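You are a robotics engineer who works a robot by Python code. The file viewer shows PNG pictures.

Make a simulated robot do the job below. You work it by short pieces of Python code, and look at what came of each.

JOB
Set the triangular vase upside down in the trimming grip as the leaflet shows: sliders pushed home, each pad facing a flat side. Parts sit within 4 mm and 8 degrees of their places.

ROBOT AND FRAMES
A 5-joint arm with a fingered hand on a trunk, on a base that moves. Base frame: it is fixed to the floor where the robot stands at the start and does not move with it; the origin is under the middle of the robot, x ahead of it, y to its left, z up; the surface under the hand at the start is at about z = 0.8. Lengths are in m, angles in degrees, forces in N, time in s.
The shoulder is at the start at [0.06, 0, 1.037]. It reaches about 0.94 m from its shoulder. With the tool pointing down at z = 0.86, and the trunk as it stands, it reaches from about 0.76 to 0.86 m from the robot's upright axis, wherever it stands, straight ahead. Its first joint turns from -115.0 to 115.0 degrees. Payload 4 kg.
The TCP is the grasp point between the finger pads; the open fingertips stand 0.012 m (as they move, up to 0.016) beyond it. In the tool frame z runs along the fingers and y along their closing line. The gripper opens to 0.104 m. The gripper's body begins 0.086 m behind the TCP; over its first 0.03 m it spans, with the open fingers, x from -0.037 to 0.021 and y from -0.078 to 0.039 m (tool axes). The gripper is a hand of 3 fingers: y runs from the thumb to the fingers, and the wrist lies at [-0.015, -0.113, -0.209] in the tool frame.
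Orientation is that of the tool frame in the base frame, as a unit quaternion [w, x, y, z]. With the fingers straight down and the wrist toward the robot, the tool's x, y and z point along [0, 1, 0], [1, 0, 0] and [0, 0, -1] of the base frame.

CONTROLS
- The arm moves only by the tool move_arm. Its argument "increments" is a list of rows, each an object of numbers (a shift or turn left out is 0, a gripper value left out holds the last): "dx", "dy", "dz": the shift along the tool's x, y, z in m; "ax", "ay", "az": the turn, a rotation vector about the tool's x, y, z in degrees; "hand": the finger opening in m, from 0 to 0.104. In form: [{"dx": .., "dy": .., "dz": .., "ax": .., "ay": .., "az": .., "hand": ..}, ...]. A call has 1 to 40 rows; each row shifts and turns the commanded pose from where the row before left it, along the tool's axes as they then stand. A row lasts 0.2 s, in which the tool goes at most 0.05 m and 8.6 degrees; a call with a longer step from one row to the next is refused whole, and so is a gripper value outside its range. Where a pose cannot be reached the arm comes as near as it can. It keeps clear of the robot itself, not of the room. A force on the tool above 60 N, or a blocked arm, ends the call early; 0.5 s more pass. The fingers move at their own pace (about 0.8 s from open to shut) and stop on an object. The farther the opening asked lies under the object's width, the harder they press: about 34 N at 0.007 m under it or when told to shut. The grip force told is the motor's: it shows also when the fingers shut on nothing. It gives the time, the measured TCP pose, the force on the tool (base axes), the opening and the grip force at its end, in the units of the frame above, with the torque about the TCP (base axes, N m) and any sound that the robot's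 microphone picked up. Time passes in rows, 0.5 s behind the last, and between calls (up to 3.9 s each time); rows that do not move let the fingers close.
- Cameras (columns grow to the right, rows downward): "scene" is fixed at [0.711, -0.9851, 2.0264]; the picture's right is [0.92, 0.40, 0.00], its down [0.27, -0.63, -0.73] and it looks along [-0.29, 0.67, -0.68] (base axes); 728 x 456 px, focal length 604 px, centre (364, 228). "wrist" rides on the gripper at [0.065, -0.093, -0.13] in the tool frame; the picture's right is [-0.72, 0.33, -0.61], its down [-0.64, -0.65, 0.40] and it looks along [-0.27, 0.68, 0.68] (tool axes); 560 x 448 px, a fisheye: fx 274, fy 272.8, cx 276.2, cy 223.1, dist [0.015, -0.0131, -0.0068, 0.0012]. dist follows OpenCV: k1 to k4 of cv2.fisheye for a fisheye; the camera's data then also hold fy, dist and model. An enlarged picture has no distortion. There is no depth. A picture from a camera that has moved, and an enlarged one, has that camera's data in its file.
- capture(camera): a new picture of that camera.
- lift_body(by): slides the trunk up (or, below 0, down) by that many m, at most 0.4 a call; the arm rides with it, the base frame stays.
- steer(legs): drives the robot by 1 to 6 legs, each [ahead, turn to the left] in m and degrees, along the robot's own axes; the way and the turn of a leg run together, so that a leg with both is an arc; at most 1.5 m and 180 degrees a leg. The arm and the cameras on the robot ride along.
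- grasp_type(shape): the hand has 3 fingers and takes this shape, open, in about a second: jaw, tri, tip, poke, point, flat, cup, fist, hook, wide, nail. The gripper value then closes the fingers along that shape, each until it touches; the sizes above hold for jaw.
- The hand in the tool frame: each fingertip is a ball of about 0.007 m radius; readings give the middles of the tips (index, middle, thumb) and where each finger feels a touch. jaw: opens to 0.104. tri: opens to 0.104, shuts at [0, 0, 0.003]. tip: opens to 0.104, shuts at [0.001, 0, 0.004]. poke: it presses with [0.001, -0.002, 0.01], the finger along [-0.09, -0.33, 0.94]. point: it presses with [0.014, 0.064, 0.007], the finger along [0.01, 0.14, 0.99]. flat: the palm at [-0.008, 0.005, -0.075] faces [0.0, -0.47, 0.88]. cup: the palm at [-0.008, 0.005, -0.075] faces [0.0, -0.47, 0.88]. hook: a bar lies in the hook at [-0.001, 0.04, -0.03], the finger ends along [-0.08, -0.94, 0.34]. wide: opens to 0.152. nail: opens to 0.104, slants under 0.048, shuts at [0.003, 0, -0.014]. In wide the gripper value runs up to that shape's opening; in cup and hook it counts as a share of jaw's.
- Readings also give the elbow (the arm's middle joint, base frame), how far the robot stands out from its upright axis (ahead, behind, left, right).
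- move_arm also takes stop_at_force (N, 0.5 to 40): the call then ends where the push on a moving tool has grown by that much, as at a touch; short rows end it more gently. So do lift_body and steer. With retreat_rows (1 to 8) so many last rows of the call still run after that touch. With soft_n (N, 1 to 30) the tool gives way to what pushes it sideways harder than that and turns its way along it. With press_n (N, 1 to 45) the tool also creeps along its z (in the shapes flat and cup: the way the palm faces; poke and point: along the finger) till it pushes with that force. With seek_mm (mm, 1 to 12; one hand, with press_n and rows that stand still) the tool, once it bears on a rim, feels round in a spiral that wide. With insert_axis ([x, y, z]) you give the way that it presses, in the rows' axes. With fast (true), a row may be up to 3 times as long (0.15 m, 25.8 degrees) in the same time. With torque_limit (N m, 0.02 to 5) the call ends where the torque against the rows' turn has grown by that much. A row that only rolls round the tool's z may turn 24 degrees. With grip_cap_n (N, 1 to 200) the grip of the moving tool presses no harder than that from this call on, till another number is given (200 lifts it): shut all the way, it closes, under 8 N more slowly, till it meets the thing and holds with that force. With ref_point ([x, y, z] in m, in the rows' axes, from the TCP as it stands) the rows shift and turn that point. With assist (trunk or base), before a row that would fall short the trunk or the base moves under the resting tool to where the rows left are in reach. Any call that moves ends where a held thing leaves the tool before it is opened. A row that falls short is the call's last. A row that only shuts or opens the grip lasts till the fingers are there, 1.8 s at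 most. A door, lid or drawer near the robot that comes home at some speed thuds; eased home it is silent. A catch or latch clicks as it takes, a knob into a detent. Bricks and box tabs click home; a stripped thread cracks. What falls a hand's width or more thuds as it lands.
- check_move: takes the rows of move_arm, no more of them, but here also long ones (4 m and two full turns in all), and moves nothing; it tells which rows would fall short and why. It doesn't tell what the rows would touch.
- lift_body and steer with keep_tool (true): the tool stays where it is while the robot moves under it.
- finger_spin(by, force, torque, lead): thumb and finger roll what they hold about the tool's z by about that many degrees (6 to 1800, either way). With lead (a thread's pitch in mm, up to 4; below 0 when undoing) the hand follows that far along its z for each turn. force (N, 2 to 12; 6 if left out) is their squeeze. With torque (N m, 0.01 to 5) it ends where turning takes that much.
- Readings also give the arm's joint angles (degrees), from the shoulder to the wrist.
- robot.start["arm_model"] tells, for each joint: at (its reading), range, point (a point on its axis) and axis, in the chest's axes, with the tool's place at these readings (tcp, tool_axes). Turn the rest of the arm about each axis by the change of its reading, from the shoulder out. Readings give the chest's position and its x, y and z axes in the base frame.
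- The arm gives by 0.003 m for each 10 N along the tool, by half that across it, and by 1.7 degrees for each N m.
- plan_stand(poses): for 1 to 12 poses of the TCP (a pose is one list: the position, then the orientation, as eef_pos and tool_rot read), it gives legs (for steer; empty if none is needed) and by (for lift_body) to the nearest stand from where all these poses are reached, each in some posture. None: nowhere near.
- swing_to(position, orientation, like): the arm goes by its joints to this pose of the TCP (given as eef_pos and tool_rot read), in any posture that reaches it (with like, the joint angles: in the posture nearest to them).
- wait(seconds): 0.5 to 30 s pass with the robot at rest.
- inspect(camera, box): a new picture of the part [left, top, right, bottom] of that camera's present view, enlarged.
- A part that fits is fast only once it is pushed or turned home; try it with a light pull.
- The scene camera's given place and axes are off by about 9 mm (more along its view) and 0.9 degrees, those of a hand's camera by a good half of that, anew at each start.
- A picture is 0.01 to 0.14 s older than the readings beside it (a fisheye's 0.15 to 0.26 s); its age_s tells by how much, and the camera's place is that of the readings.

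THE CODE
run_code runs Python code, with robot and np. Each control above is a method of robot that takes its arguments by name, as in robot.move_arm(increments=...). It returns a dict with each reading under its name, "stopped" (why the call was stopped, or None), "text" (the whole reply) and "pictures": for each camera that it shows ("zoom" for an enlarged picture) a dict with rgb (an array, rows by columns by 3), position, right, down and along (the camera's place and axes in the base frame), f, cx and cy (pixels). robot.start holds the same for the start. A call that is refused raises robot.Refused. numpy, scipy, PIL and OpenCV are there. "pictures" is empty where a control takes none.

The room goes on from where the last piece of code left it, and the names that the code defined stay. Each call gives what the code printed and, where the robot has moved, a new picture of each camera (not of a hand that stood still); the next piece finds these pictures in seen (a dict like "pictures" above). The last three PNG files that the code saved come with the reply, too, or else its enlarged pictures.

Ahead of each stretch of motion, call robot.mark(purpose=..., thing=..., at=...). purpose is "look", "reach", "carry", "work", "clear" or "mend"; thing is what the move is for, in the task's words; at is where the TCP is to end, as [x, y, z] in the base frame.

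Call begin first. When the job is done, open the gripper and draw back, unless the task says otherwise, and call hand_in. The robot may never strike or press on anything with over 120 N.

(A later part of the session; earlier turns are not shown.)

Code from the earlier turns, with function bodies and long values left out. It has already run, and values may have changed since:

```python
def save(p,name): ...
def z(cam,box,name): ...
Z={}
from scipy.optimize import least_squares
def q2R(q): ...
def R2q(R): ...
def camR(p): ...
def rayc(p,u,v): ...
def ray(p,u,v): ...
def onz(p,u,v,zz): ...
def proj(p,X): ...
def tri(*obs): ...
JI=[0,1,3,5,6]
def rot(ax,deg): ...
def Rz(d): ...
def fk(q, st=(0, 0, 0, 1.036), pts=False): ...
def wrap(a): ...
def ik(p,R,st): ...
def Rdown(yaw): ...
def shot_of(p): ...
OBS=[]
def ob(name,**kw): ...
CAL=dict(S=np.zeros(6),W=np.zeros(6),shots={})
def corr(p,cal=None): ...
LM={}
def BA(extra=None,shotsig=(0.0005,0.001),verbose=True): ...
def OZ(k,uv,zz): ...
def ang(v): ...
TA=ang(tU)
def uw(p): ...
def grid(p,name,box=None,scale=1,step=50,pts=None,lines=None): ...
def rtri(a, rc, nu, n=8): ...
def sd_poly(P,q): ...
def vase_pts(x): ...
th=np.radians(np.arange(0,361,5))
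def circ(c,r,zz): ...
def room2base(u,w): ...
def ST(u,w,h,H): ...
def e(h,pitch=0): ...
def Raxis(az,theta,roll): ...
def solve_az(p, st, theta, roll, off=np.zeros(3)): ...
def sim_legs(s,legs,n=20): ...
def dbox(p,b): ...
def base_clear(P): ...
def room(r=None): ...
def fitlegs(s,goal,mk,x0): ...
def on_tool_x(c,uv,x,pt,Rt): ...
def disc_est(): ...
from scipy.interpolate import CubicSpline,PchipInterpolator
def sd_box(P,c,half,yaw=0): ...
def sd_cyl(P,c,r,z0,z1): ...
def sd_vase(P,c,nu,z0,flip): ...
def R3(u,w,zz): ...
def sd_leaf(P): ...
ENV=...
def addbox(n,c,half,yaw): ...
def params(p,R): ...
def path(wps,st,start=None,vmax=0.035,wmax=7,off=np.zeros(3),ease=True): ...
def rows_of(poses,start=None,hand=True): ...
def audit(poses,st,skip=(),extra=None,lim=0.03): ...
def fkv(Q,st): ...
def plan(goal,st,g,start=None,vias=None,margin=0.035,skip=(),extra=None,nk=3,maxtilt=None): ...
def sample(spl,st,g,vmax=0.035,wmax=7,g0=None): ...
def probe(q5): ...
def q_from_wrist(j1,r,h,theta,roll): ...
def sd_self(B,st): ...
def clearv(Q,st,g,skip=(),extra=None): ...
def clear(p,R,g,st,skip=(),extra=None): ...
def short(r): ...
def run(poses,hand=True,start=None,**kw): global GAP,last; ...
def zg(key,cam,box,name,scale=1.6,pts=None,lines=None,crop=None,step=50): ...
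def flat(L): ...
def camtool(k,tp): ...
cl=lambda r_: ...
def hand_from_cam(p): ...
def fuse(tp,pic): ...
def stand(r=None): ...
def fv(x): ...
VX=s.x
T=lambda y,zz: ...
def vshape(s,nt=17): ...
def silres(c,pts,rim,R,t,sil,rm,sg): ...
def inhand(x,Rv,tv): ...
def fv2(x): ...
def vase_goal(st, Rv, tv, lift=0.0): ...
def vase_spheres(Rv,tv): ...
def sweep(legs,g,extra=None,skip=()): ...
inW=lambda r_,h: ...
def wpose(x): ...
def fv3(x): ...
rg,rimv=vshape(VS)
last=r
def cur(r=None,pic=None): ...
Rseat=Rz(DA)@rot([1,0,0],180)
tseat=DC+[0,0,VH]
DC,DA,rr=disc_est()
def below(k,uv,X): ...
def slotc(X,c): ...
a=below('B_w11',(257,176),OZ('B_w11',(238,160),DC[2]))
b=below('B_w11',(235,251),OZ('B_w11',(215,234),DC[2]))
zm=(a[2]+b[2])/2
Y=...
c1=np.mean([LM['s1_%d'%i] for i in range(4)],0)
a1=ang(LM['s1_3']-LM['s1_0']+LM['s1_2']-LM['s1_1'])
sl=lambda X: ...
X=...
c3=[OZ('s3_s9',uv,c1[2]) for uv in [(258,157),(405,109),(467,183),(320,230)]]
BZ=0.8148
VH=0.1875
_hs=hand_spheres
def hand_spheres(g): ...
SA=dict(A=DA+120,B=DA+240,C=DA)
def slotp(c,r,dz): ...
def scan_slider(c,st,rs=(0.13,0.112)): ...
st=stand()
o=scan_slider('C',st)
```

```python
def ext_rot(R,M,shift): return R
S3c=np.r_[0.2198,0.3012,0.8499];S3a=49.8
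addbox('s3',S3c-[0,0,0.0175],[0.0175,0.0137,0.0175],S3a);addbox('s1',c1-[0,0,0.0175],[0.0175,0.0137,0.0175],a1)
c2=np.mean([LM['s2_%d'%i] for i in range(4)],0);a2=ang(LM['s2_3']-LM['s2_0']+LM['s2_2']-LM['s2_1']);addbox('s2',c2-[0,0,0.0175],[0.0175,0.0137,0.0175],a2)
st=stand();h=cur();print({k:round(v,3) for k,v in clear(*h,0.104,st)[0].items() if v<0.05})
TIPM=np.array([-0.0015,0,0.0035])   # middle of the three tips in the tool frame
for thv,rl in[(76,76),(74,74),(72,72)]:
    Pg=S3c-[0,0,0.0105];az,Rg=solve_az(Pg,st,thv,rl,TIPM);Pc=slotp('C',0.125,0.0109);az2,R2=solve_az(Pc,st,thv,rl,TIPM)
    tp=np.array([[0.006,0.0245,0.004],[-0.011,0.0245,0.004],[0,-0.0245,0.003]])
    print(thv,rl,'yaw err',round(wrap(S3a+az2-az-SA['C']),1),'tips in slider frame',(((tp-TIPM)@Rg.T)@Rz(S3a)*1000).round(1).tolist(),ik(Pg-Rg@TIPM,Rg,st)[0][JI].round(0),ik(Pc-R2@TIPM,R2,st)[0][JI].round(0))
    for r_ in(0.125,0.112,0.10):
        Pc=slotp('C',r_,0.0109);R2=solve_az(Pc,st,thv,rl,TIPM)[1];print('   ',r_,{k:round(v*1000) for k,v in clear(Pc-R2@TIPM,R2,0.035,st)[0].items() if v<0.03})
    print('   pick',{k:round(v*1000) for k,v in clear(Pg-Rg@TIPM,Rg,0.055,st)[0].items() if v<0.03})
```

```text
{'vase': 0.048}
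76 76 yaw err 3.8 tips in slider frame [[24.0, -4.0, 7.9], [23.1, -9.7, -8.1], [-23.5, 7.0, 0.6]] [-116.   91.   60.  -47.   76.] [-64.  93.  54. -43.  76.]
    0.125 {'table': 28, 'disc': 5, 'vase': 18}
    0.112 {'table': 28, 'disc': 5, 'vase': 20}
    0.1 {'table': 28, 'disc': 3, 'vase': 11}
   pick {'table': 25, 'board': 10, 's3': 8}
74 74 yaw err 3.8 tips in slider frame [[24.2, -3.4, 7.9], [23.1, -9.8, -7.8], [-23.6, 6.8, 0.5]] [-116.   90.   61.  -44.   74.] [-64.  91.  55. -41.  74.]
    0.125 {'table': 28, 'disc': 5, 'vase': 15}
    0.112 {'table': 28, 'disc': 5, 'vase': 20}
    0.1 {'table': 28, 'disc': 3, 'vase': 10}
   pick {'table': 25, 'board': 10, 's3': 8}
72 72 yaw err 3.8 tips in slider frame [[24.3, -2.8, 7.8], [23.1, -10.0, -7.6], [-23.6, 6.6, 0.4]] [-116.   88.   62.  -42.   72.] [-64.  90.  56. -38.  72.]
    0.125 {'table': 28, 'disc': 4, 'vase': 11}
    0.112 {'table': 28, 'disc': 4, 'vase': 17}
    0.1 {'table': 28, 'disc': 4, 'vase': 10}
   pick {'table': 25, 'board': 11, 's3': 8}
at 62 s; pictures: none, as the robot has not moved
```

```python
def goto(goal,g,skip=(),extra=None,vias=None,margin=0.035,vmax=0.035,wmax=7,dry=False,nk=3,hand=True,maxtilt=None,tail=None,**kw):
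    global st
    st=stand();h=cur();spl=plan(goal,st,g,start=h,vias=vias,margin=margin,skip=skip,extra=extra,nk=nk,maxtilt=maxtilt);PS=sample(spl,st,g,vmax,wmax)+(tail or []);audit(PS,st,skip,extra)
    t=robot.check_move(increments=rows_of(PS[:40],h,hand=False))['text']
    if 'every row' not in t: print(t);return PS
    if dry:
        for p_,R_,_ in PS[::3]: print(uw(p_),p_[2].round(3),np.round(params(p_,R_)))
        return PS
    if len(PS)>40: run(PS[:40],hand,h,**kw);run(PS[40:],hand,PS[39][:2],**kw)
    else: run(PS,hand,h,**kw)
    return PS
u_,w_,h_=room();st2=ST(u_,w_,h_+12,st[3])
Pg=S3c-[0,0,0.0105];az,Rg=solve_az(Pg,st2,75,75,TIPM);pre=Pg-Rg@TIPM-Rg[:,2]*0.035+[0,0,0.035];Rpre=solve_az(pre,st2,72,75)[1]
q=ik(pre,Rpre,st2)[0];print(q[JI]);goal=fk(q,st)
robot.mark(purpose='reach',thing='first slider',at=pre.round(3).tolist())
last=robot.grasp_type(shape='jaw')
PS=goto(goal,0.06,grip_cap_n=10)
sweep([[0,12]],0.06)
```

```text
[-102.5328   76.5636   80.386   -48.9566   75.0037]
15 rows; joint margin 9.4 (14, array([-103.,   76.,   80.,  -49.,   75.])) near: {}
{'stopped': None, 'clock': 66.6, 'eef_pos': [0.3839, 0.2327, 0.89], 'wrist_force': [0.3, 0.2, 0.8], 'torque': [0.0, 0.04, -0.02], 'finger_gap': 0.0609, 'finger_force': 0.1, 'fingertips': [[0.0057, 0.0371, 0.0041], [-0.0114, 0.0379, 0.0037], [-0.0008, -0.0384, 0.0034]], 'joint angles': [-102.6, 76.1, 0.0, 80.9, 0.0, -49.0, 74.8], 'chest position': [0.1277, -0.4449, 1.2259]} ["joints allow a turn about the tool's z of: [0.0, 0.0]"]
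pos err mm [1.1 0.2 0.9] rot err [-0.15 -0.17  0.09]
end [ 0.339 -0.316 11.186] {'shelf': 0.293, 'counter': 0.025, 'wleg': 0.438, 'wtable': 0.405, 'table': 0.364, 'ctop': 0.096} {'table': 0.073, 'board': 0.058, 's1': 0.059, 's2': 0.073, 's3': 0.038, 'p1': 0.06}
at 67 s; pictures: scene, wrist
```

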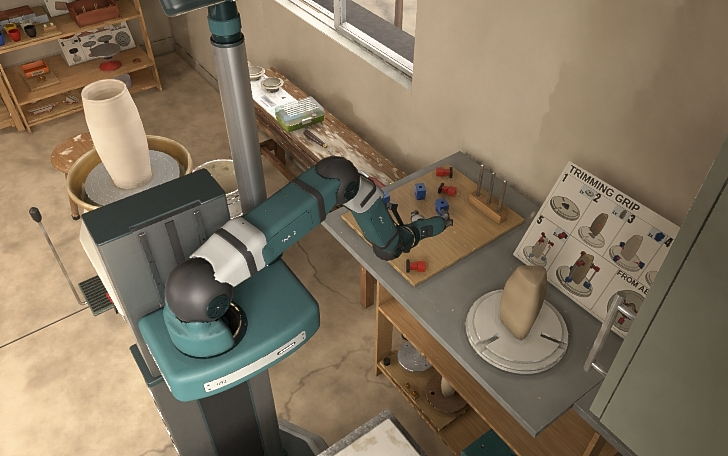

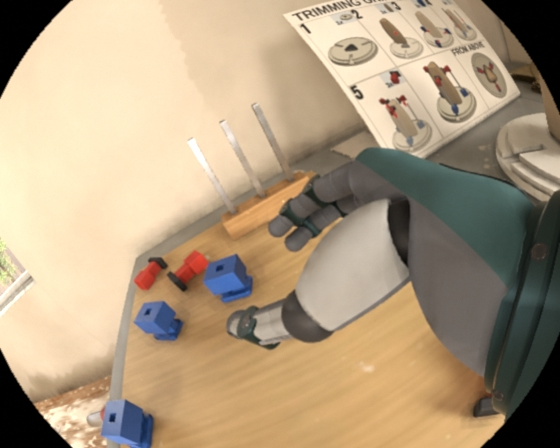

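```python
Z['W12']=seen['wrist']
zg('s1_w12','wrist',[195,245,262,312],'a.png',1.7,pts=[LM[n] for n in LM if n[:2]=='s1'])
zg('p_w12','wrist',[128,240,215,345],'b.png',1.8,pts=[LM[n] for n in LM if n[:2] in('s2','b3')])
zg('rod_w12','wrist',[180,95,320,240],'c.png',1.7,pts=[LM[n] for n in LM if n[:3]=='rod'])
r=robot.steer(legs=[[0,12]]);last=r;short(r);print(room())
```

```text
{'stopped': None, 'clock': 67.8, 'eef_pos': [0.2346, 0.2724, 0.8903], 'wrist_force': [0.3, 0.2, 1.3], 'torque': [0.02, 0.0, 0.02], 'finger_gap': 0.0609, 'finger_force': 0.1, 'fingertips': [[0.0057, 0.0371, 0.0041], [-0.0114, 0.0379, 0.0037], [-0.0008, -0.0384, 0.0034]], 'joint angles': [-102.5, 76.1, 0.0, 80.9, 0.0, -49.1, 74.9], 'chest position': [0.1278, -0.445, 1.2259]} []
(np.float64(0.339), np.float64(-0.316), np.float64(11.449210769268682))
at 68 s; pictures: scene, wrist, a.png, b.png, c.png
```

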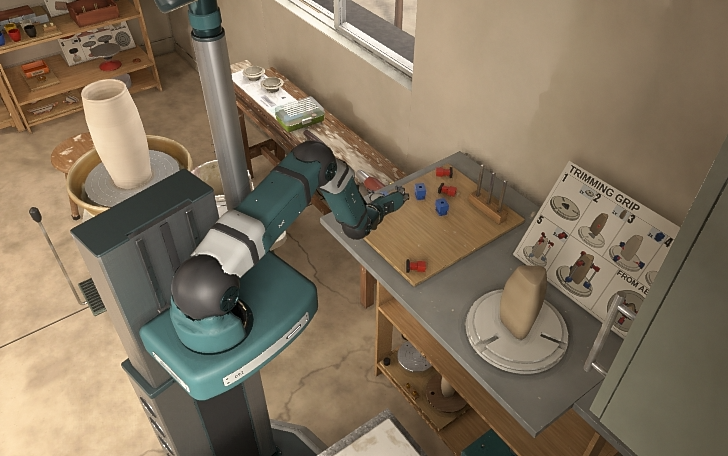

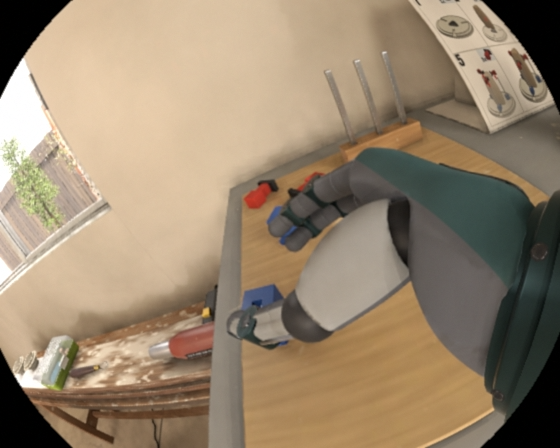

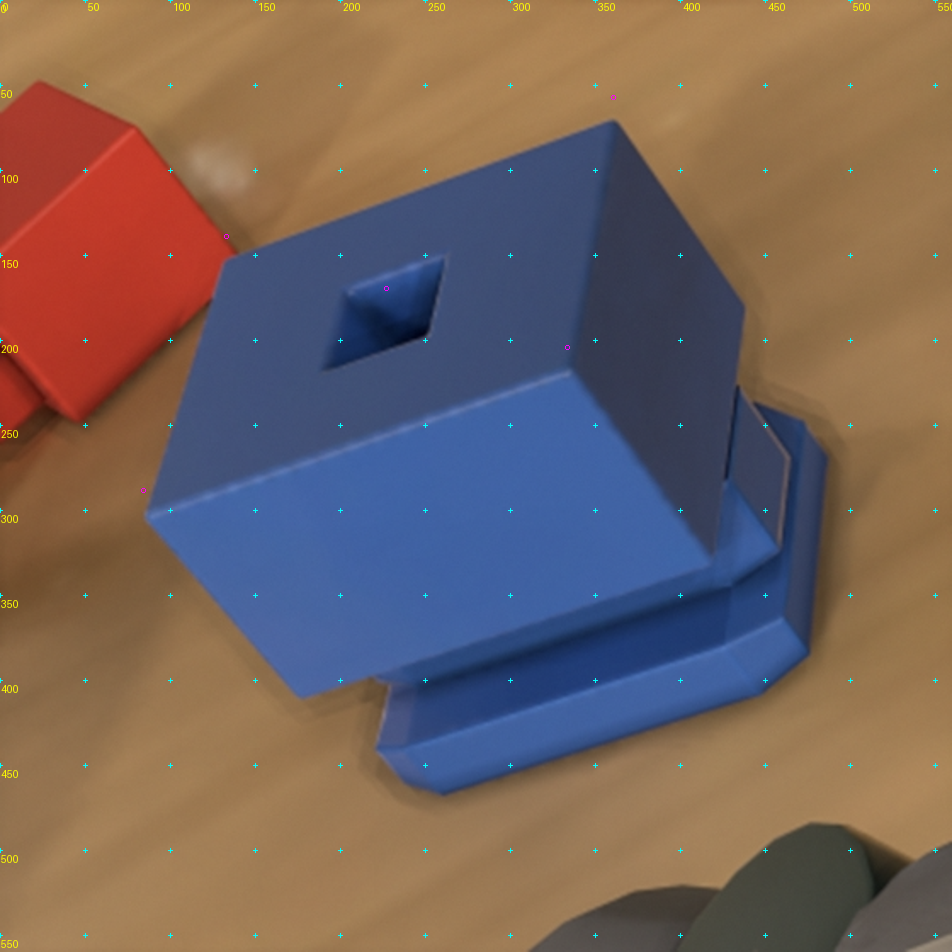

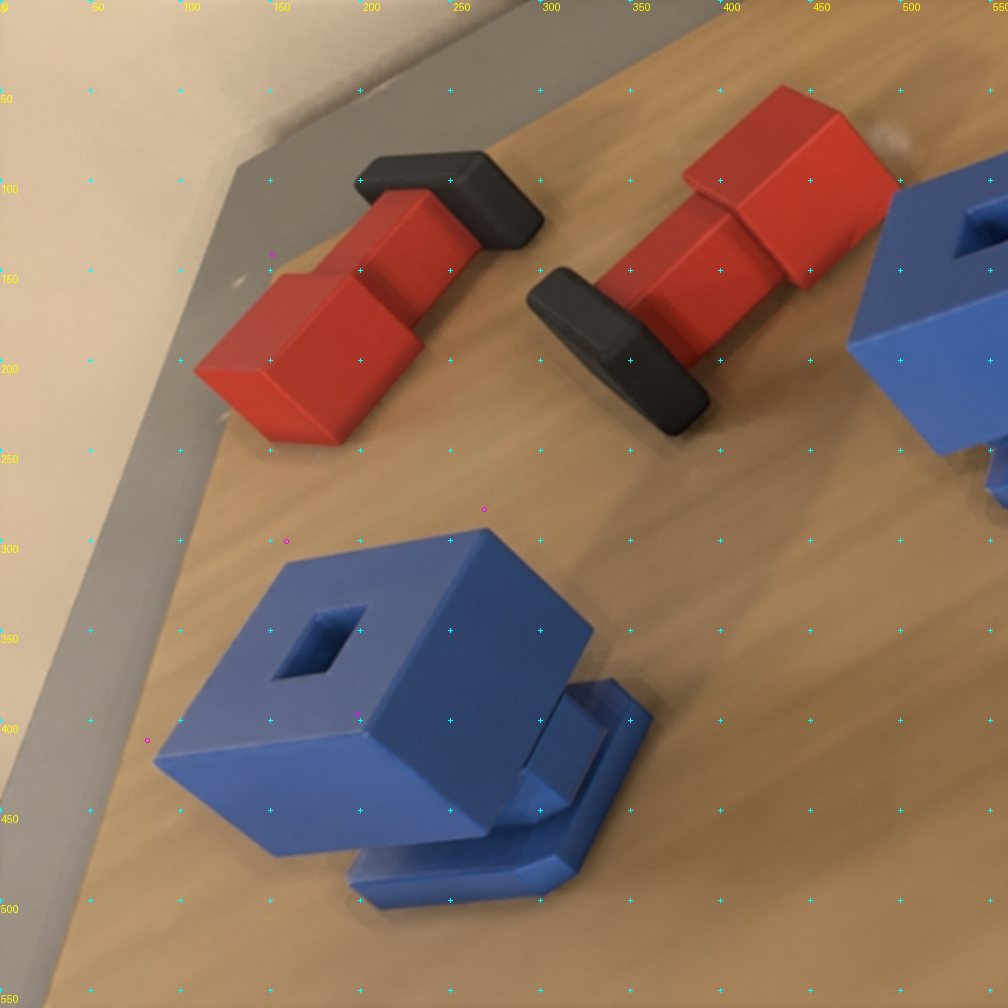

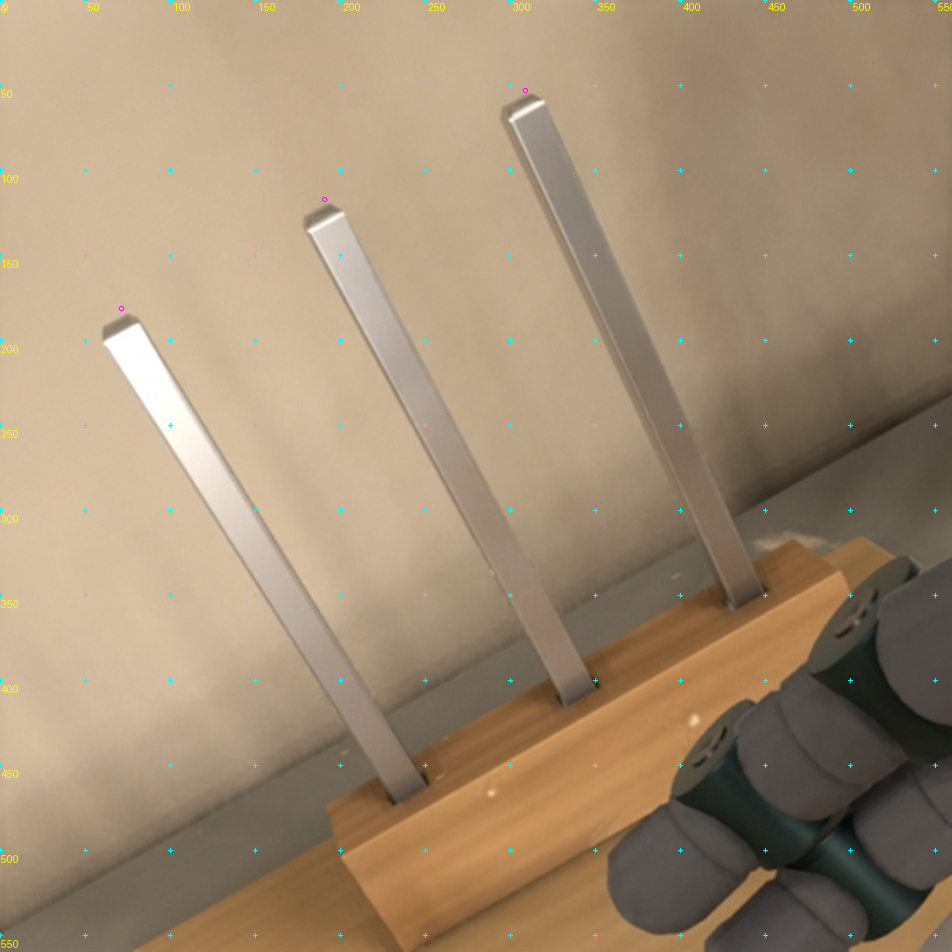

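```python
Z['W13']=seen['wrist']
for i,uv in zip((0,1,2,3),[(86,303),(133,152),(362,70),(335,219)]): ob('s1_%d'%i,s1_w12=uv)
ob('s1h',s1_w12=(227,184))
for i,uv in zip((0,1,2,3),[(86,423),(159,313),(271,293),(203,407)]): ob('s2_%d'%i,p_w12=uv)
ob('rod1',rod_w12=(70,190));ob('rod2',rod_w12=(189,125));ob('rod3',rod_w12=(307,61))
OBS[:]=[o for o in OBS if o[0] not in('b1','b3','b4','t1','cnt')]
def flat(L):
    zz=np.array([L[n][2] for n in L if n[0] in 'ABC' and len(n)==3]);zs=np.array([L[n][2] for n in L if n[:2] in('s1','s2','s3')])
    return np.r_[(zz-zz.mean())/0.0003,(zs-zs.mean())/0.0003,(L['rod1'][2]-L['rod3'][2])/0.0005]
BA(flat,shotsig=(0.0008,0.0025));print({k:(v*1000).round(1) for k,v in CAL['shots'].items()});DC,DA,rr=disc_est();print(DC,DA,LM['s1h'],[LM['s3_%d'%i] for i in(0,1,3)])
def slider_lines(c,a,R=None):
    R=Rz(a) if R is None else R
    def rect(l,w,zz): return np.array([[-l,-w,zz],[l,-w,zz],[l,w,zz],[-l,w,zz],[-l,-w,zz]])
    L=[rect(.0175,.0137,0),rect(.0175,.0137,-.021),rect(.0044,.0044,0),rect(.0175,.0122,-.035)]+[np.array([[x,y,0],[x,y,-.021]]) for x in(-.0175,.0175) for y in(-.0137,.0137)]
    return [x@R.T+c for x in L]
S3c=(LM['s3_1']+LM['s3_3'])/2;hc=hand_from_cam(Z['W13'])
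zg('s3_w13','wrist',[222,275,302,355],'a.png',1.7,lines=slider_lines(S3c,S3a),pts=np.array(last['fingertips'])@hc[1].T+hc[0])
zg('rod_w13','wrist',[315,45,430,160],'b.png',1.5,pts=[LM[n] for n in LM if n[:3]=='rod'])
zg('s3_s13','scene',[355,170,425,220],'c.png',1.3,lines=slider_lines(S3c,S3a),pts=np.array(last['fingertips'])@hc[1].T+hc[0])
```

```text
res (array([ 0.0001, -0.059 ,  0.0027]), 'tipsB', (220, 365)) [ 0.7 -2.4]
S [ 0.0004  0.0016 -0.0069 -0.0098  0.0054 -0.0003] W [ 0.0001  0.0042  0.005   0.0021  0.0081 -0.0051] cost 41.587411919377125
{'w0': array([-0.1, -0.5, -0.1,  0.6, -0.4, -0.5]), 'w1': array([ 0.2, -0.3,  0.4, -0.9,  0. , -2.6]), 'w2': array([-0.1,  0.1,  0.2, -0.2, -0.1, -0.3]), 'w3': array([-0. ,  0.7,  0.8, -0.7,  0.6, -2.6]), 'w4': array([-0.1, -0. , -0.2,  1. , -0.4,  1. ]), 'w5': array([-0., -0.,  0.,  0.,  0.,  0.]), 'w6': array([ 0.2,  0.5, -0.2, -0.1,  1. ,  0.3]), 'w7': array([-0., -0., -0., -0., -0.,  0.]), 'w8': array([-0.,  0.,  0.,  0.,  0., -0.]), 'w9': array([-0. ,  0.3, -0.4, -0.9,  0.2,  0.3]), 'w10': array([ 0. , -0.6, -0.2,  1.6,  0.2,  4. ])}
[ 0.7019 -0.0003  0.831 ] -5.3065168364582815 [0.3935 0.3407 0.8494] [array([0.1978, 0.2965, 0.8493]), array([0.2203, 0.3234, 0.8494]), array([0.2187, 0.2798, 0.8494])]
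at 68 s; pictures: a.png, b.png, c.png
```

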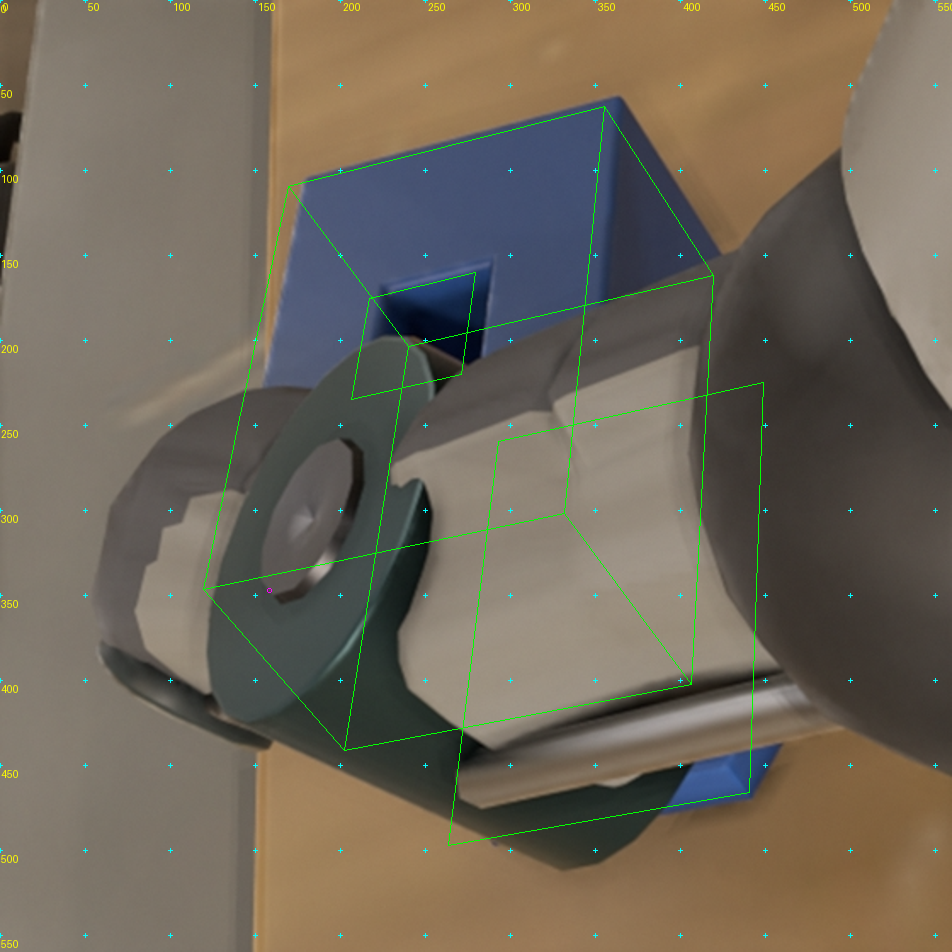

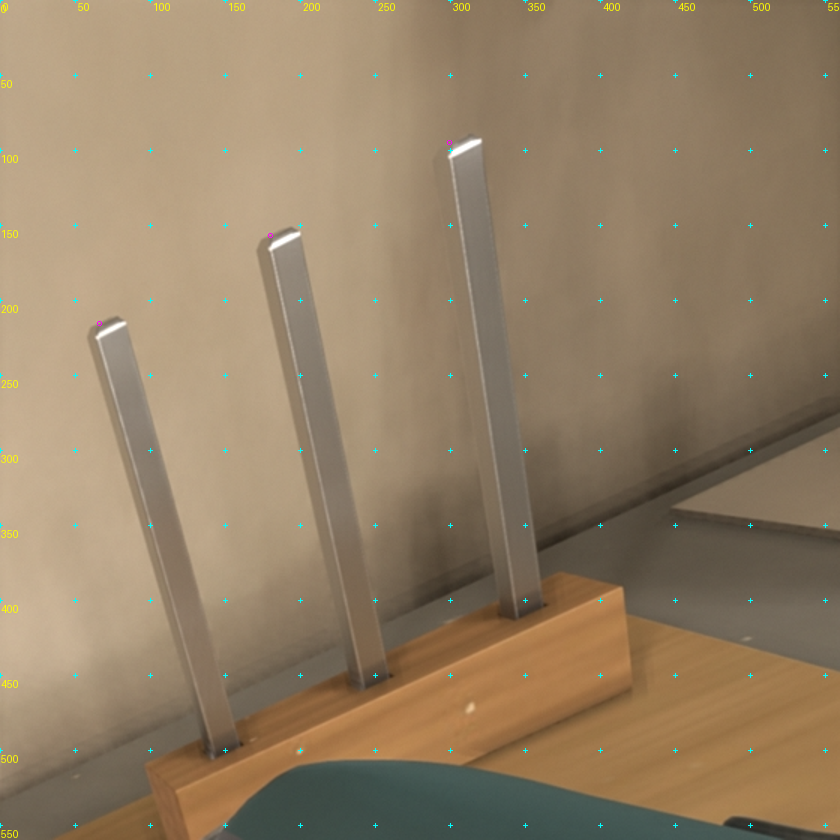

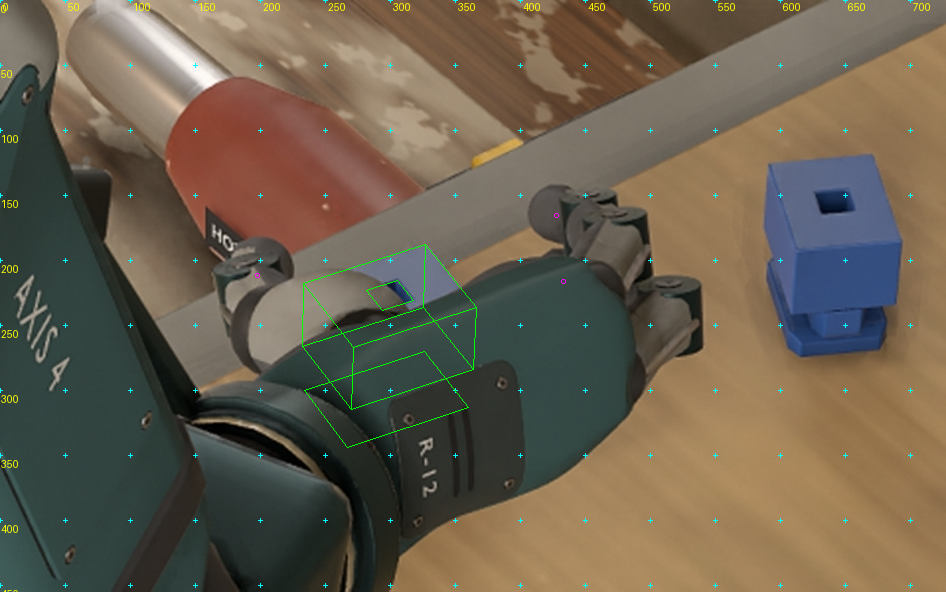

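```python
S3c=S3c+0.0006*e(S3a)
st=stand();Pg=S3c-[0,0,0.0103]+0.001*e(S3a+90);az,Rg=solve_az(Pg,st,75,75,TIPM);pg=Pg-Rg@TIPM
h=cur();GAP=0.06
PS=path([(pg-Rg[:,2]*0.015+[0,0,0.006],74,75,0.058),(pg,75,75,0.052)],st,start=h,vmax=0.015);audit(PS,st)
r=run(PS,start=h)
def look_tips(key,box,name,lines=None,scale=1.7,pts=[]):
    pic=robot.capture(camera='wrist')['pictures']['wrist'];hc=hand_from_cam(pic);T=np.array(last['fingertips'])@hc[1].T+hc[0]
    c=corr(pic);L=list(lines or [])
    for X in T:
        d=X-c['position'];a=np.cross(d,[0.3,0.5,0.8]);a/=np.linalg.norm(a);b=np.cross(d,a);b/=np.linalg.norm(b);L.append(X+0.007*(np.cos(th)[:,None]*a+np.sin(th)[:,None]*b))
    return zg(key,'wrist',box,name,scale,lines=L,pts=list(T)+list(pts))
look_tips('g3',[220,205,340,345],'a.png',slider_lines(S3c,S3a))
```

```text
7 rows; joint margin 8.1 (6, array([-104.,   89.,   64.,  -48.,   75.])) near: {'table': (0.0247, 6), 'board': (0.0099, 6), 's3': (0.0066, 6)}
{'stopped': None, 'clock': 69.6, 'eef_pos': [0.2176, 0.3003, 0.841], 'wrist_force': [-0.3, -0.6, 0.0], 'torque': [-0.03, 0.0, -0.01], 'finger_gap': 0.052, 'finger_force': 0.2, 'fingertips': [[0.0055, 0.0328, 0.0045], [-0.0107, 0.0332, 0.0044], [0.0004, -0.0348, 0.0038]], 'joint angles': [-104.0, 88.5, 0.0, 64.3, 0.0, -47.6, 74.9], 'chest position': [0.1274, -0.4449, 1.2259]} ["joints allow a turn about the tool's z of: [0.0, 0.0]"]
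pos err mm [-1.2 -0.3  0. ] rot err [-0.12 -0.07  0.13]
at 70 s; pictures: scene, wrist, a.png
```

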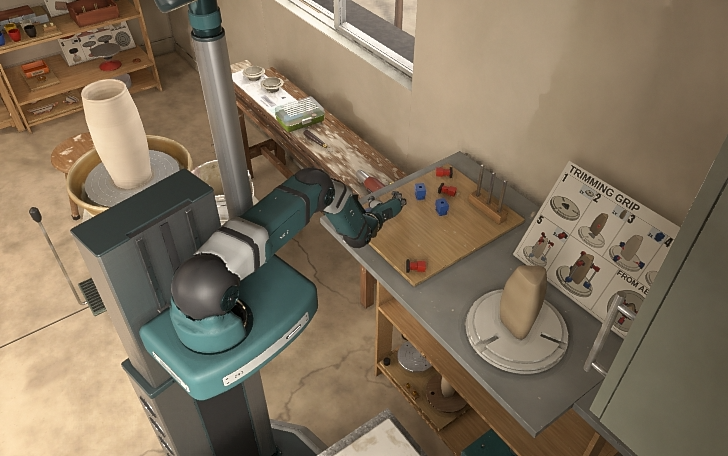

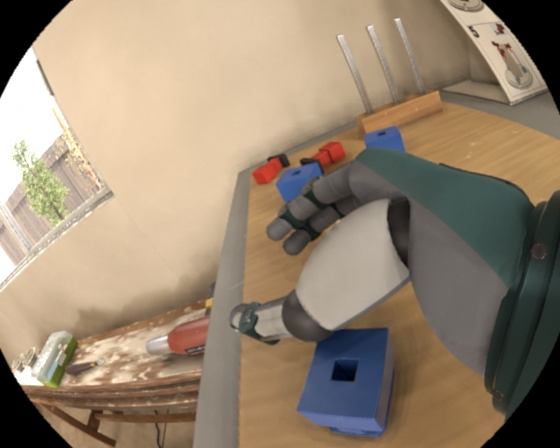

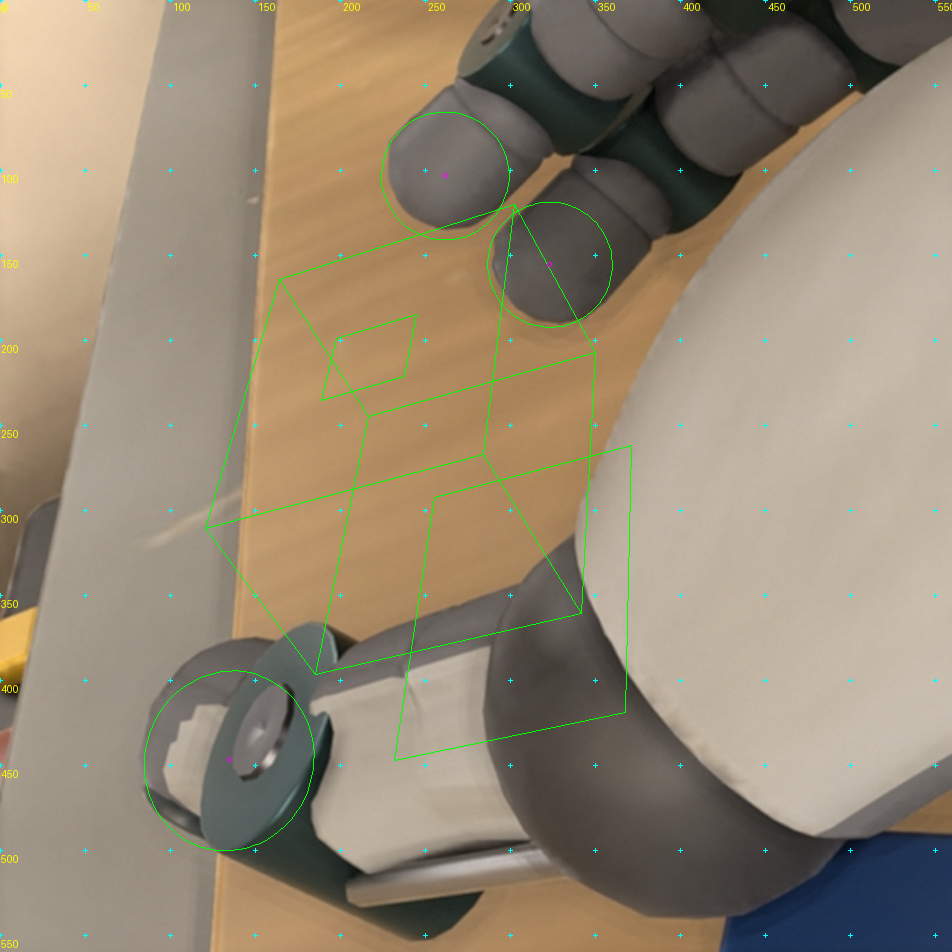

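```python
Z['W14']=seen['wrist']
zg('s3_w14','wrist',[285,315,410,445],'a.png',1.7)
zg('s3_s14','scene',[335,165,430,245],'b.png',1.3,lines=slider_lines(S3c,S3a))
print(r['text'])
for i,(p_,R_,g) in enumerate(PS): print(i,((p_-S3c)@Rz(S3a)*1000).round(1),round(g,4),round(clear(p_,R_,g,st)[0]['s3']*1000,1))
print(rows_of(PS,h))
print([uw(OZ('W14',uv,S3c[2])) for uv in [(318,335),(388,329),(378,420),(298,410),(344,370)]],uw(S3c))
```

```text
clock: 69.6
eef_pos: [0.2176, 0.3003, 0.841]
tool_rot: [-0.491, 0.375, 0.734, 0.281]
wrist_force: [-0.3, -0.6, 0.0]
torque: [-0.03, 0.0, -0.01]
finger_gap: 0.052
finger_force: 0.2
shape: jaw
fingertips: [[0.0055, 0.0328, 0.0045], [-0.0107, 0.0332, 0.0044], [0.0004, -0.0348, 0.0038]]
joint angles: [-104.0, 88.5, 0.0, 64.3, 0.0, -47.6, 74.9]
elbow: [0.2126, -0.1249, 1.1952]
joints allow a turn about the tool's z of: [0.0, 0.0]
trunk travel left (down, up): [-0.738, 0.252]
robot x, y, heading: [0.1279, -0.4479, -19.5]
stands out: [0.286, 0.286, 0.775, 0.326]
chest position: [0.1274, -0.4449, 1.2259]
chest axes: [[0.9433, -0.3319, 0.0001], [0.3319, 0.9433, -0.0002], [0.0, 0.0002, 1.0]]
0 [-11.4 -31.4  37. ] 0.06 32.1
1 [-10.2 -29.   28.8] 0.0598 25.6
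2 [ -8.3 -24.4  18.3] 0.0594 17.7
3 [ -6.2 -18.6   8.6] 0.0586 12.3
4 [ -3.7 -11.5  -0.2] 0.0569 8.7
5 [-1.8 -4.9 -5.4] 0.0537 7.3
6 [-0.9 -1.6 -7.7] 0.052 6.6
[{'dx': -0.00328, 'dy': 0.0002, 'dz': 0.00237, 'ax': -0.17583, 'ay': 0.11899, 'az': -0.02145, 'hand': 0.05998}, {'dx': -0.00656, 'dy': 0.00032, 'dz': 0.00566, 'ax': 0.00538, 'ay': 0.28078, 'az': -0.2292, 'hand': 0.05983}, {'dx': -0.00772, 'dy': 0.00025, 'dz': 0.00859, 'ax': 0.06436, 'ay': 0.41544, 'az': -0.36875, 'hand': 0.05936}, {'dx': -0.00661, 'dy': 0.00014, 'dz': 0.00948, 'ax': 0.11189, 'ay': 0.45775, 'az': -0.43146, 'hand': 0.05857}, {'dx': -0.00535, 'dy': 8e-05, 'dz': 0.01023, 'ax': 0.15452, 'ay': 0.49557, 'az': -0.48904, 'hand': 0.05687}, {'dx': -0.00238, 'dy': -0.00018, 'dz': 0.00833, 'ax': 0.18203, 'ay': 0.38123, 'az': -0.39692, 'hand': 0.05366}, {'dx': -0.00083, 'dy': -0.0001, 'dz': 0.00396, 'ax': 0.0926, 'ay': 0.18108, 'az': -0.18934, 'hand': 0.052}]
[array([0.058, 0.308]), array([0.085, 0.299]), array([0.072, 0.267]), array([0.047, 0.278]), array([0.065, 0.289])] [0.034 0.372]
at 70 s; pictures: a.png, b.png
```

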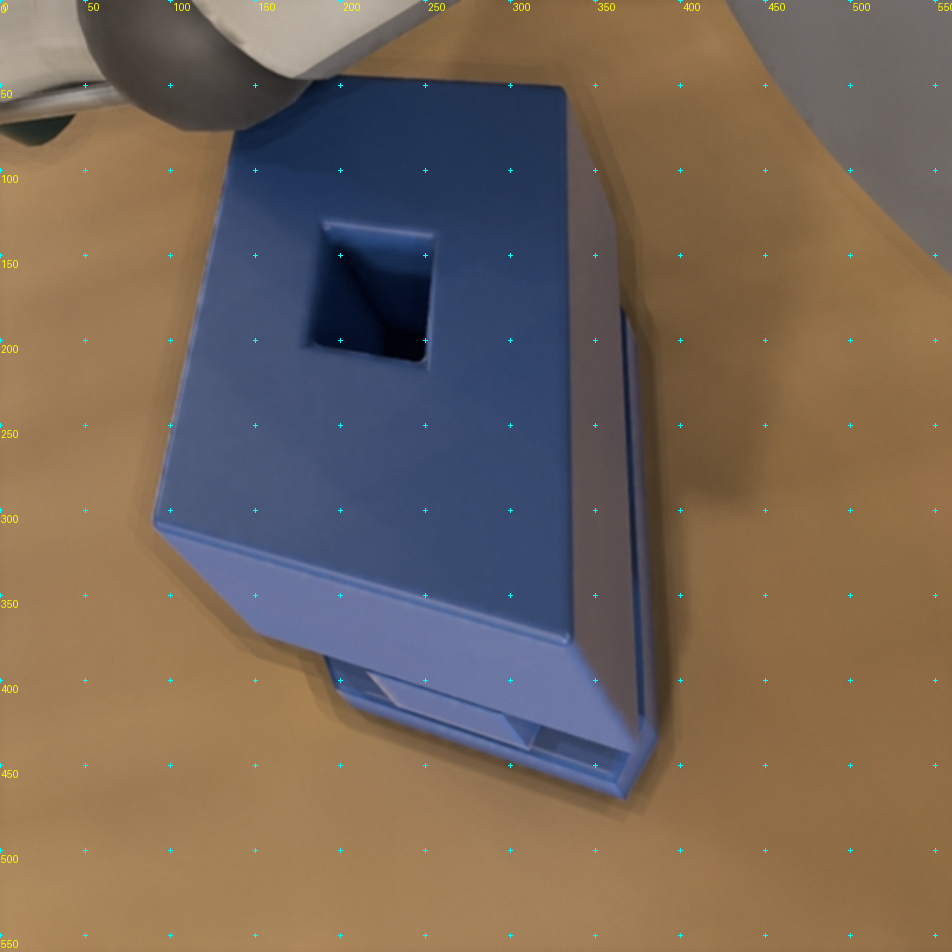

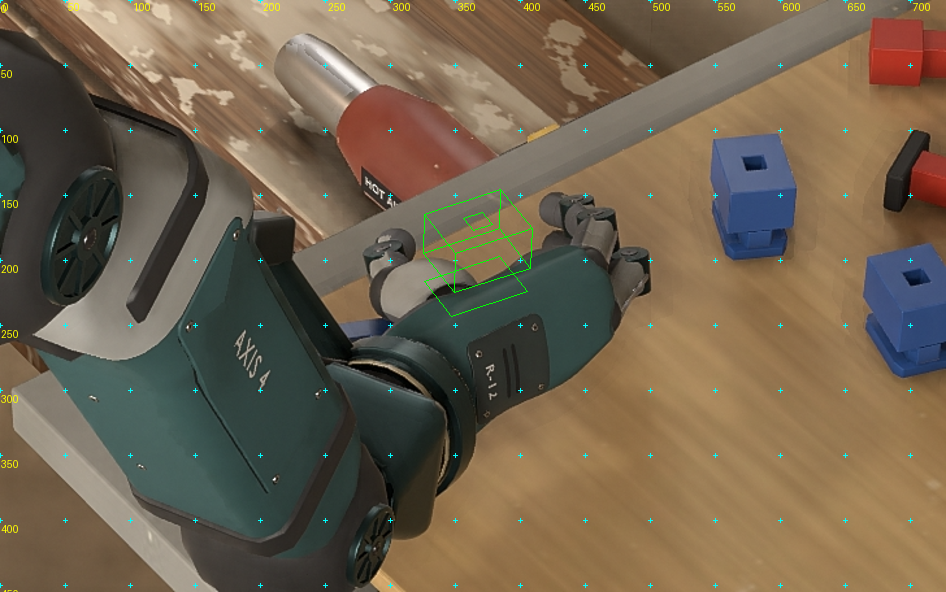

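```python
ZT=0.8494
def fit_part(obs,x0,free_z=False):
    """obs: (key, model point, uv); fits x,y,yaw(,z) of an upright part"""
    C={k:corr(Z[k]) for k in {o[0] for o in obs}}
    f=lambda x:np.concatenate([proj(C[k],Rz(x[3])@np.array(m)+[x[0],x[1],x[2] if free_z else x0[2]])[0]-uv for k,m,uv in obs])
    s=least_squares(f,x0,x_scale=[.001,.001,.001,1]);return s.x,f(s.x).round(1)
L_,W_=.0175,.0137
obs=[('s3_w14',(L_,-W_,0),(333,52)),('s3_w14',(-L_,-W_,0),(335,375)),('s3_w14',(-L_,W_,0),(91,307)),('s3_w14',(-L_,W_,-.021),(151,371)),('s3_w14',(-L_,-W_,-.021),(374,440)),('s3_w14',(0,0,0),(220,171))]
for fz in(False,True): print(fit_part(obs,np.r_[R3(0.065,0.289,ZT),38],fz))
x,_=fit_part(obs,np.r_[R3(0.065,0.289,ZT),38]);S3c=np.r_[x[:2],ZT];S3a=x[3];print(uw(S3c),S3a-TA)
addbox('s3',S3c-[0,0,0.0175],[0.0175,0.0137,0.0175],S3a)
h=cur();print({k:round(v*1000) for k,v in clear(*h,0.052,st)[0].items() if v<0.04})
Pg=S3c-[0,0,0.0103];az,Rg=solve_az(Pg,st,75,75,TIPM);print('pick az',az-TA,'y heading',ang(Rg[:,1])-TA,'-> yaw at C',S3a-TA+solve_az(slotp('C',0.125,0.011),st,75,75,TIPM)[0]-az,ik(Pg-Rg@TIPM,Rg,st)[0][JI])
```

```text
(array([ 0.2042,  0.2146,  0.8529, 35.9473]), array([-1.5,  0.1,  1.3,  1.6, -0.3,  0.4, -0.5, -2.7,  1.2, -0.3, -0.8,  0.1]))
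(array([ 0.2042,  0.2146,  0.8493, 35.9477]), array([-1.6,  0.4,  1.2,  1.5, -0.1,  0.5, -0.4, -2.7,  1. , -0.5, -0.7,  0.3]))
[0.066 0.289] 66.7265409457282
{'table': 25, 'board': 10, 's3': 0}
pick az 115.89456031193953 y heading 65.34629867033773 -> yaw at C 13.987867188348261 [-104.4453   81.791    86.8596  -63.6576   75.0039]
at 70 s; pictures: none, as the robot has not moved
```

```python
S=hand_spheres(0.052);d=ENV['s3'](S[:,:3]@h[1].T+h[0])-S[:,3];print('nearest',S[d.argmin()],d.min(),(S3c-h[0])@h[1])
st=stand();azC=solve_az(slotp('C',0.125,0.011),st,75,75,TIPM)[0]
for back in(0.12,0.13,0.14,0.15):
    st2=ST(*sim_legs(room(),[[-back,0]])[-1],st[3]);az,Rg=solve_az(Pg,st2,75,75,TIPM);print(back,round(wrap(S3a+azC-az-SA['C']),1),ik(Pg-Rg@TIPM,Rg,st2)[0][JI].round(0))
back=0.132;st2=ST(*sim_legs(room(),[[-back,0]])[-1],st[3]);az,Rg=solve_az(Pg,st2,75,75,TIPM)
pre=Pg-Rg@TIPM-Rg[:,2]*0.02+[0,0,0.055];Rpre=solve_az(pre,st2,72,75)[1];goal=fk(ik(pre,Rpre,st2)[0],st)
robot.mark(purpose='mend',thing='first slider',at=pre.round(3).tolist())
GAP=0.06;up=h[0]+[0,0,0.04]+0.004*h[1][:,1]
PS=path([(up,74,75,0.06),(goal[0],*params(*goal),0.06)],st,start=h,vmax=0.025);audit(PS,st)
print([round(clear(*p[:2],0.06,st)[0]['s3']*1000) for p in PS])
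```

```text
nearest [ 0.     -0.0355 -0.05    0.012 ] -0.0005560259753906154 [-0.0128 -0.0602 -0.0618]
0.12 -1.2 [-94.  81.  93. -68.  75.]
0.13 -0.3 [-93.  81.  93. -68.  75.]
0.14 0.5 [-92.  80.  93. -69.  75.]
0.15 1.4 [-92.  80.  93. -69.  75.]
12 rows; joint margin 8.0 (0, array([-104.,   87.,   65.,  -47.,   75.])) near: {'board': (0.018, 0), 's3': (0.0067, 0)}
[7, 23, 42, 45, 44, 46, 49, 59, 74, 91, 105, 112]
at 70 s; pictures: none, as the robot has not moved
```

```python
r=run(PS,start=h);sweep([[-back,0]],0.06)
robot.mark(purpose='reach',thing='first slider',at=pre.round(3).tolist())
r=robot.steer(legs=[[-back,0]]);last=r;short(r);print(room())
look_tips('g3',[205,205,365,365],'a.png',slider_lines(S3c,S3a))
zg('s3_s15','scene',[350,180,430,240],'b.png',1.3,lines=slider_lines(S3c,S3a))
```

```text
{'stopped': None, 'clock': 72.5, 'eef_pos': [0.3352, 0.1506, 0.9039], 'wrist_force': [-0.1, -0.1, 0.5], 'torque': [0.01, 0.02, -0.01], 'finger_gap': 0.0592, 'finger_force': 0.1, 'fingertips': [[0.0062, 0.0365, 0.0042], [-0.0103, 0.0366, 0.0038], [-0.0007, -0.0383, 0.002]], 'joint angles': [-92.2, 67.6, 0.0, 105.8, 0.0, -65.5, 75.1], 'chest position': [0.1275, -0.4449, 1.2259]} ["joints allow a turn about the tool's z of: [0.0, 0.0]"]
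pos err mm [ 0.2 -1.1  0.6] rot err [0.09 0.14 0.04]
end [ 0.209 -0.342 11.395] {'shelf': 0.293, 'counter': 0.026, 'wleg': 0.308, 'wtable': 0.274, 'table': 0.376, 'ctop': 0.097} {'board': 0.072, 's3': 0.042, 'p1': 0.067}
{'stopped': None, 'clock': 74.2, 'eef_pos': [0.2136, 0.1917, 0.9034], 'wrist_force': [-0.2, 0.3, -0.1], 'torque': [0.01, 0.01, 0.02], 'finger_gap': 0.0592, 'finger_force': 0.1, 'fingertips': [[0.0062, 0.0365, 0.0042], [-0.0103, 0.0366, 0.0038], [-0.0007, -0.0383, 0.002]], 'joint angles': [-92.1, 67.6, 0.0, 105.9, 0.0, -65.6, 75.0], 'chest position': [0.0049, -0.4012, 1.226]} []
(np.float64(0.211), np.float64(-0.341), np.float64(11.492745530021843))
at 74 s; pictures: scene, wrist, a.png, b.png
```

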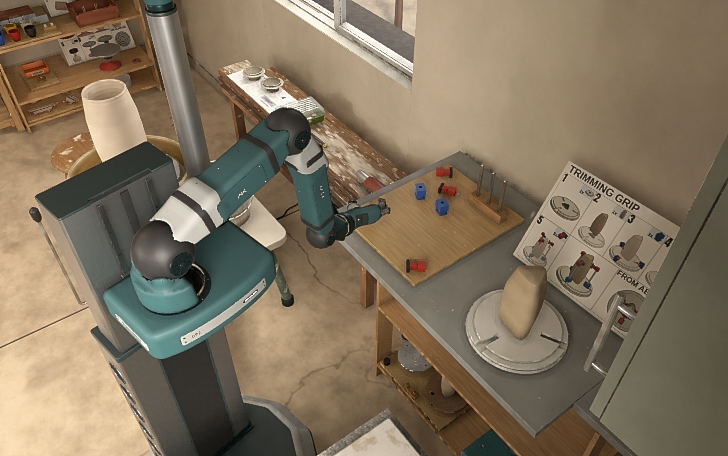

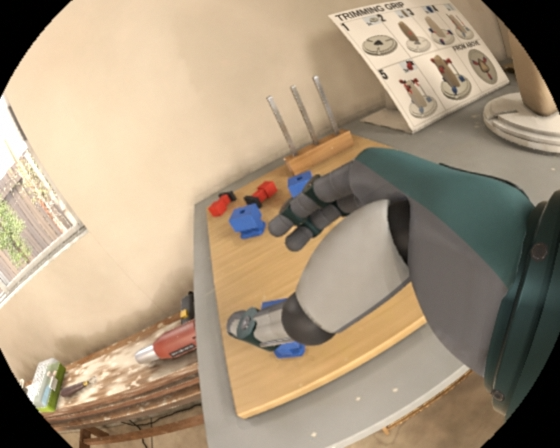

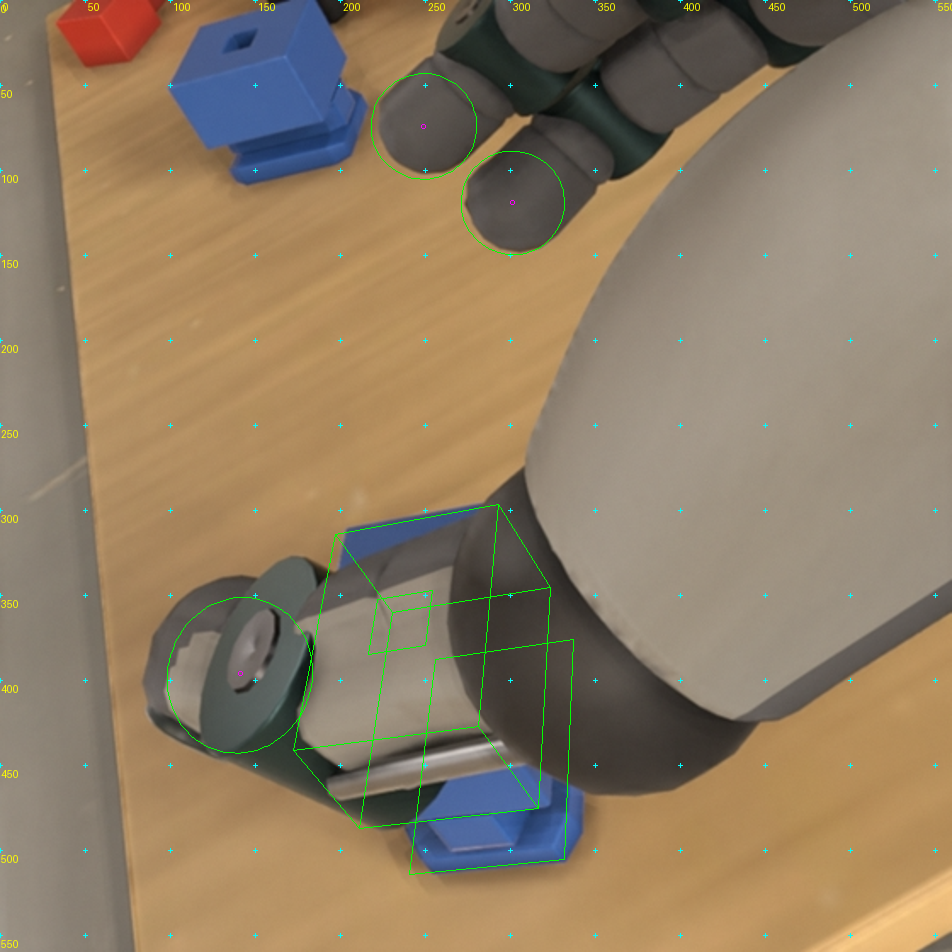

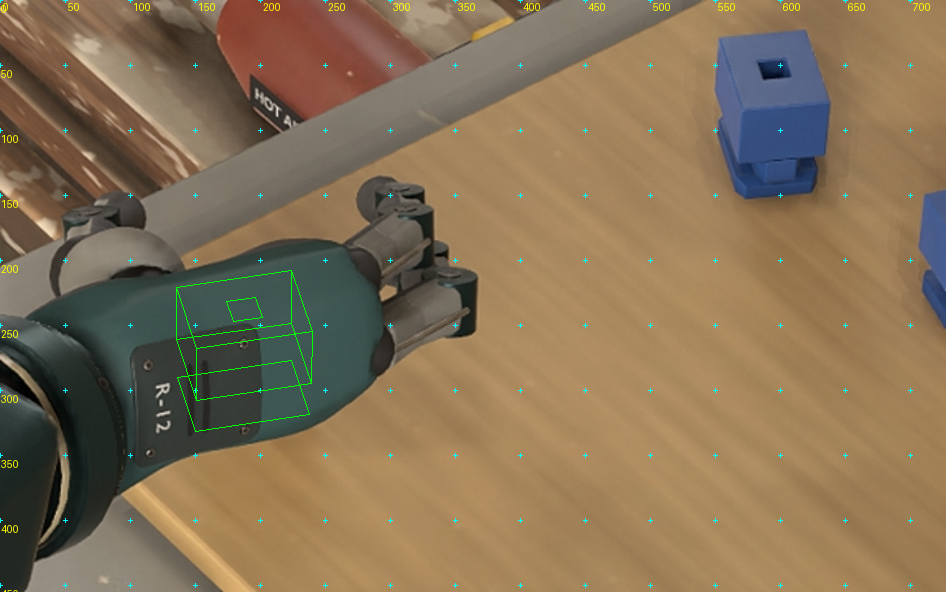

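```python
S3c=S3c+0.0008*e(S3a)-0.0006*e(S3a+90);addbox('s3',S3c-[0,0,0.0175],[0.0175,0.0137,0.0175],S3a)
st=stand();Pg=S3c-[0,0,0.0103]+0.001*e(S3a+90);az,Rg=solve_az(Pg,st,75,75,TIPM);pg=Pg-Rg@TIPM;h=cur()
PS=path([(pg-Rg[:,2]*0.006+[0,0,0.02],74,75,0.06),(pg,75,75,0.06)],st,start=h,vmax=0.012);audit(PS,st)
r=run(PS,hand=False,start=h,stop_at_force=4)
look_tips('g3',[220,205,340,345],'a.png',slider_lines(S3c,S3a))
```

```text
8 rows; joint margin 18.7 (7, array([-93.,  81.,  93., -68.,  75.])) near: {'table': (0.0249, 7), 'board': (0.0101, 7), 's3': (0.0104, 4)}
{'stopped': None, 'clock': 77.4, 'eef_pos': [0.2029, 0.2137, 0.8418], 'wrist_force': [-0.8, -0.4, 0.0], 'torque': [0.06, 0.02, -0.01], 'finger_gap': 0.0592, 'finger_force': 0.1, 'fingertips': [[0.0062, 0.0365, 0.0042], [-0.0103, 0.0366, 0.0038], [-0.0007, -0.0383, 0.002]], 'joint angles': [-93.5, 80.2, 0.0, 93.0, 0.0, -68.0, 75.2], 'chest position': [0.0045, -0.4011, 1.226]} ["joints allow a turn about the tool's z of: [0.0, 0.0]"]
pos err mm [-1.   1.1  0.7] rot err [-0.07  0.2   0.17]
at 77 s; pictures: scene, wrist, a.png
```

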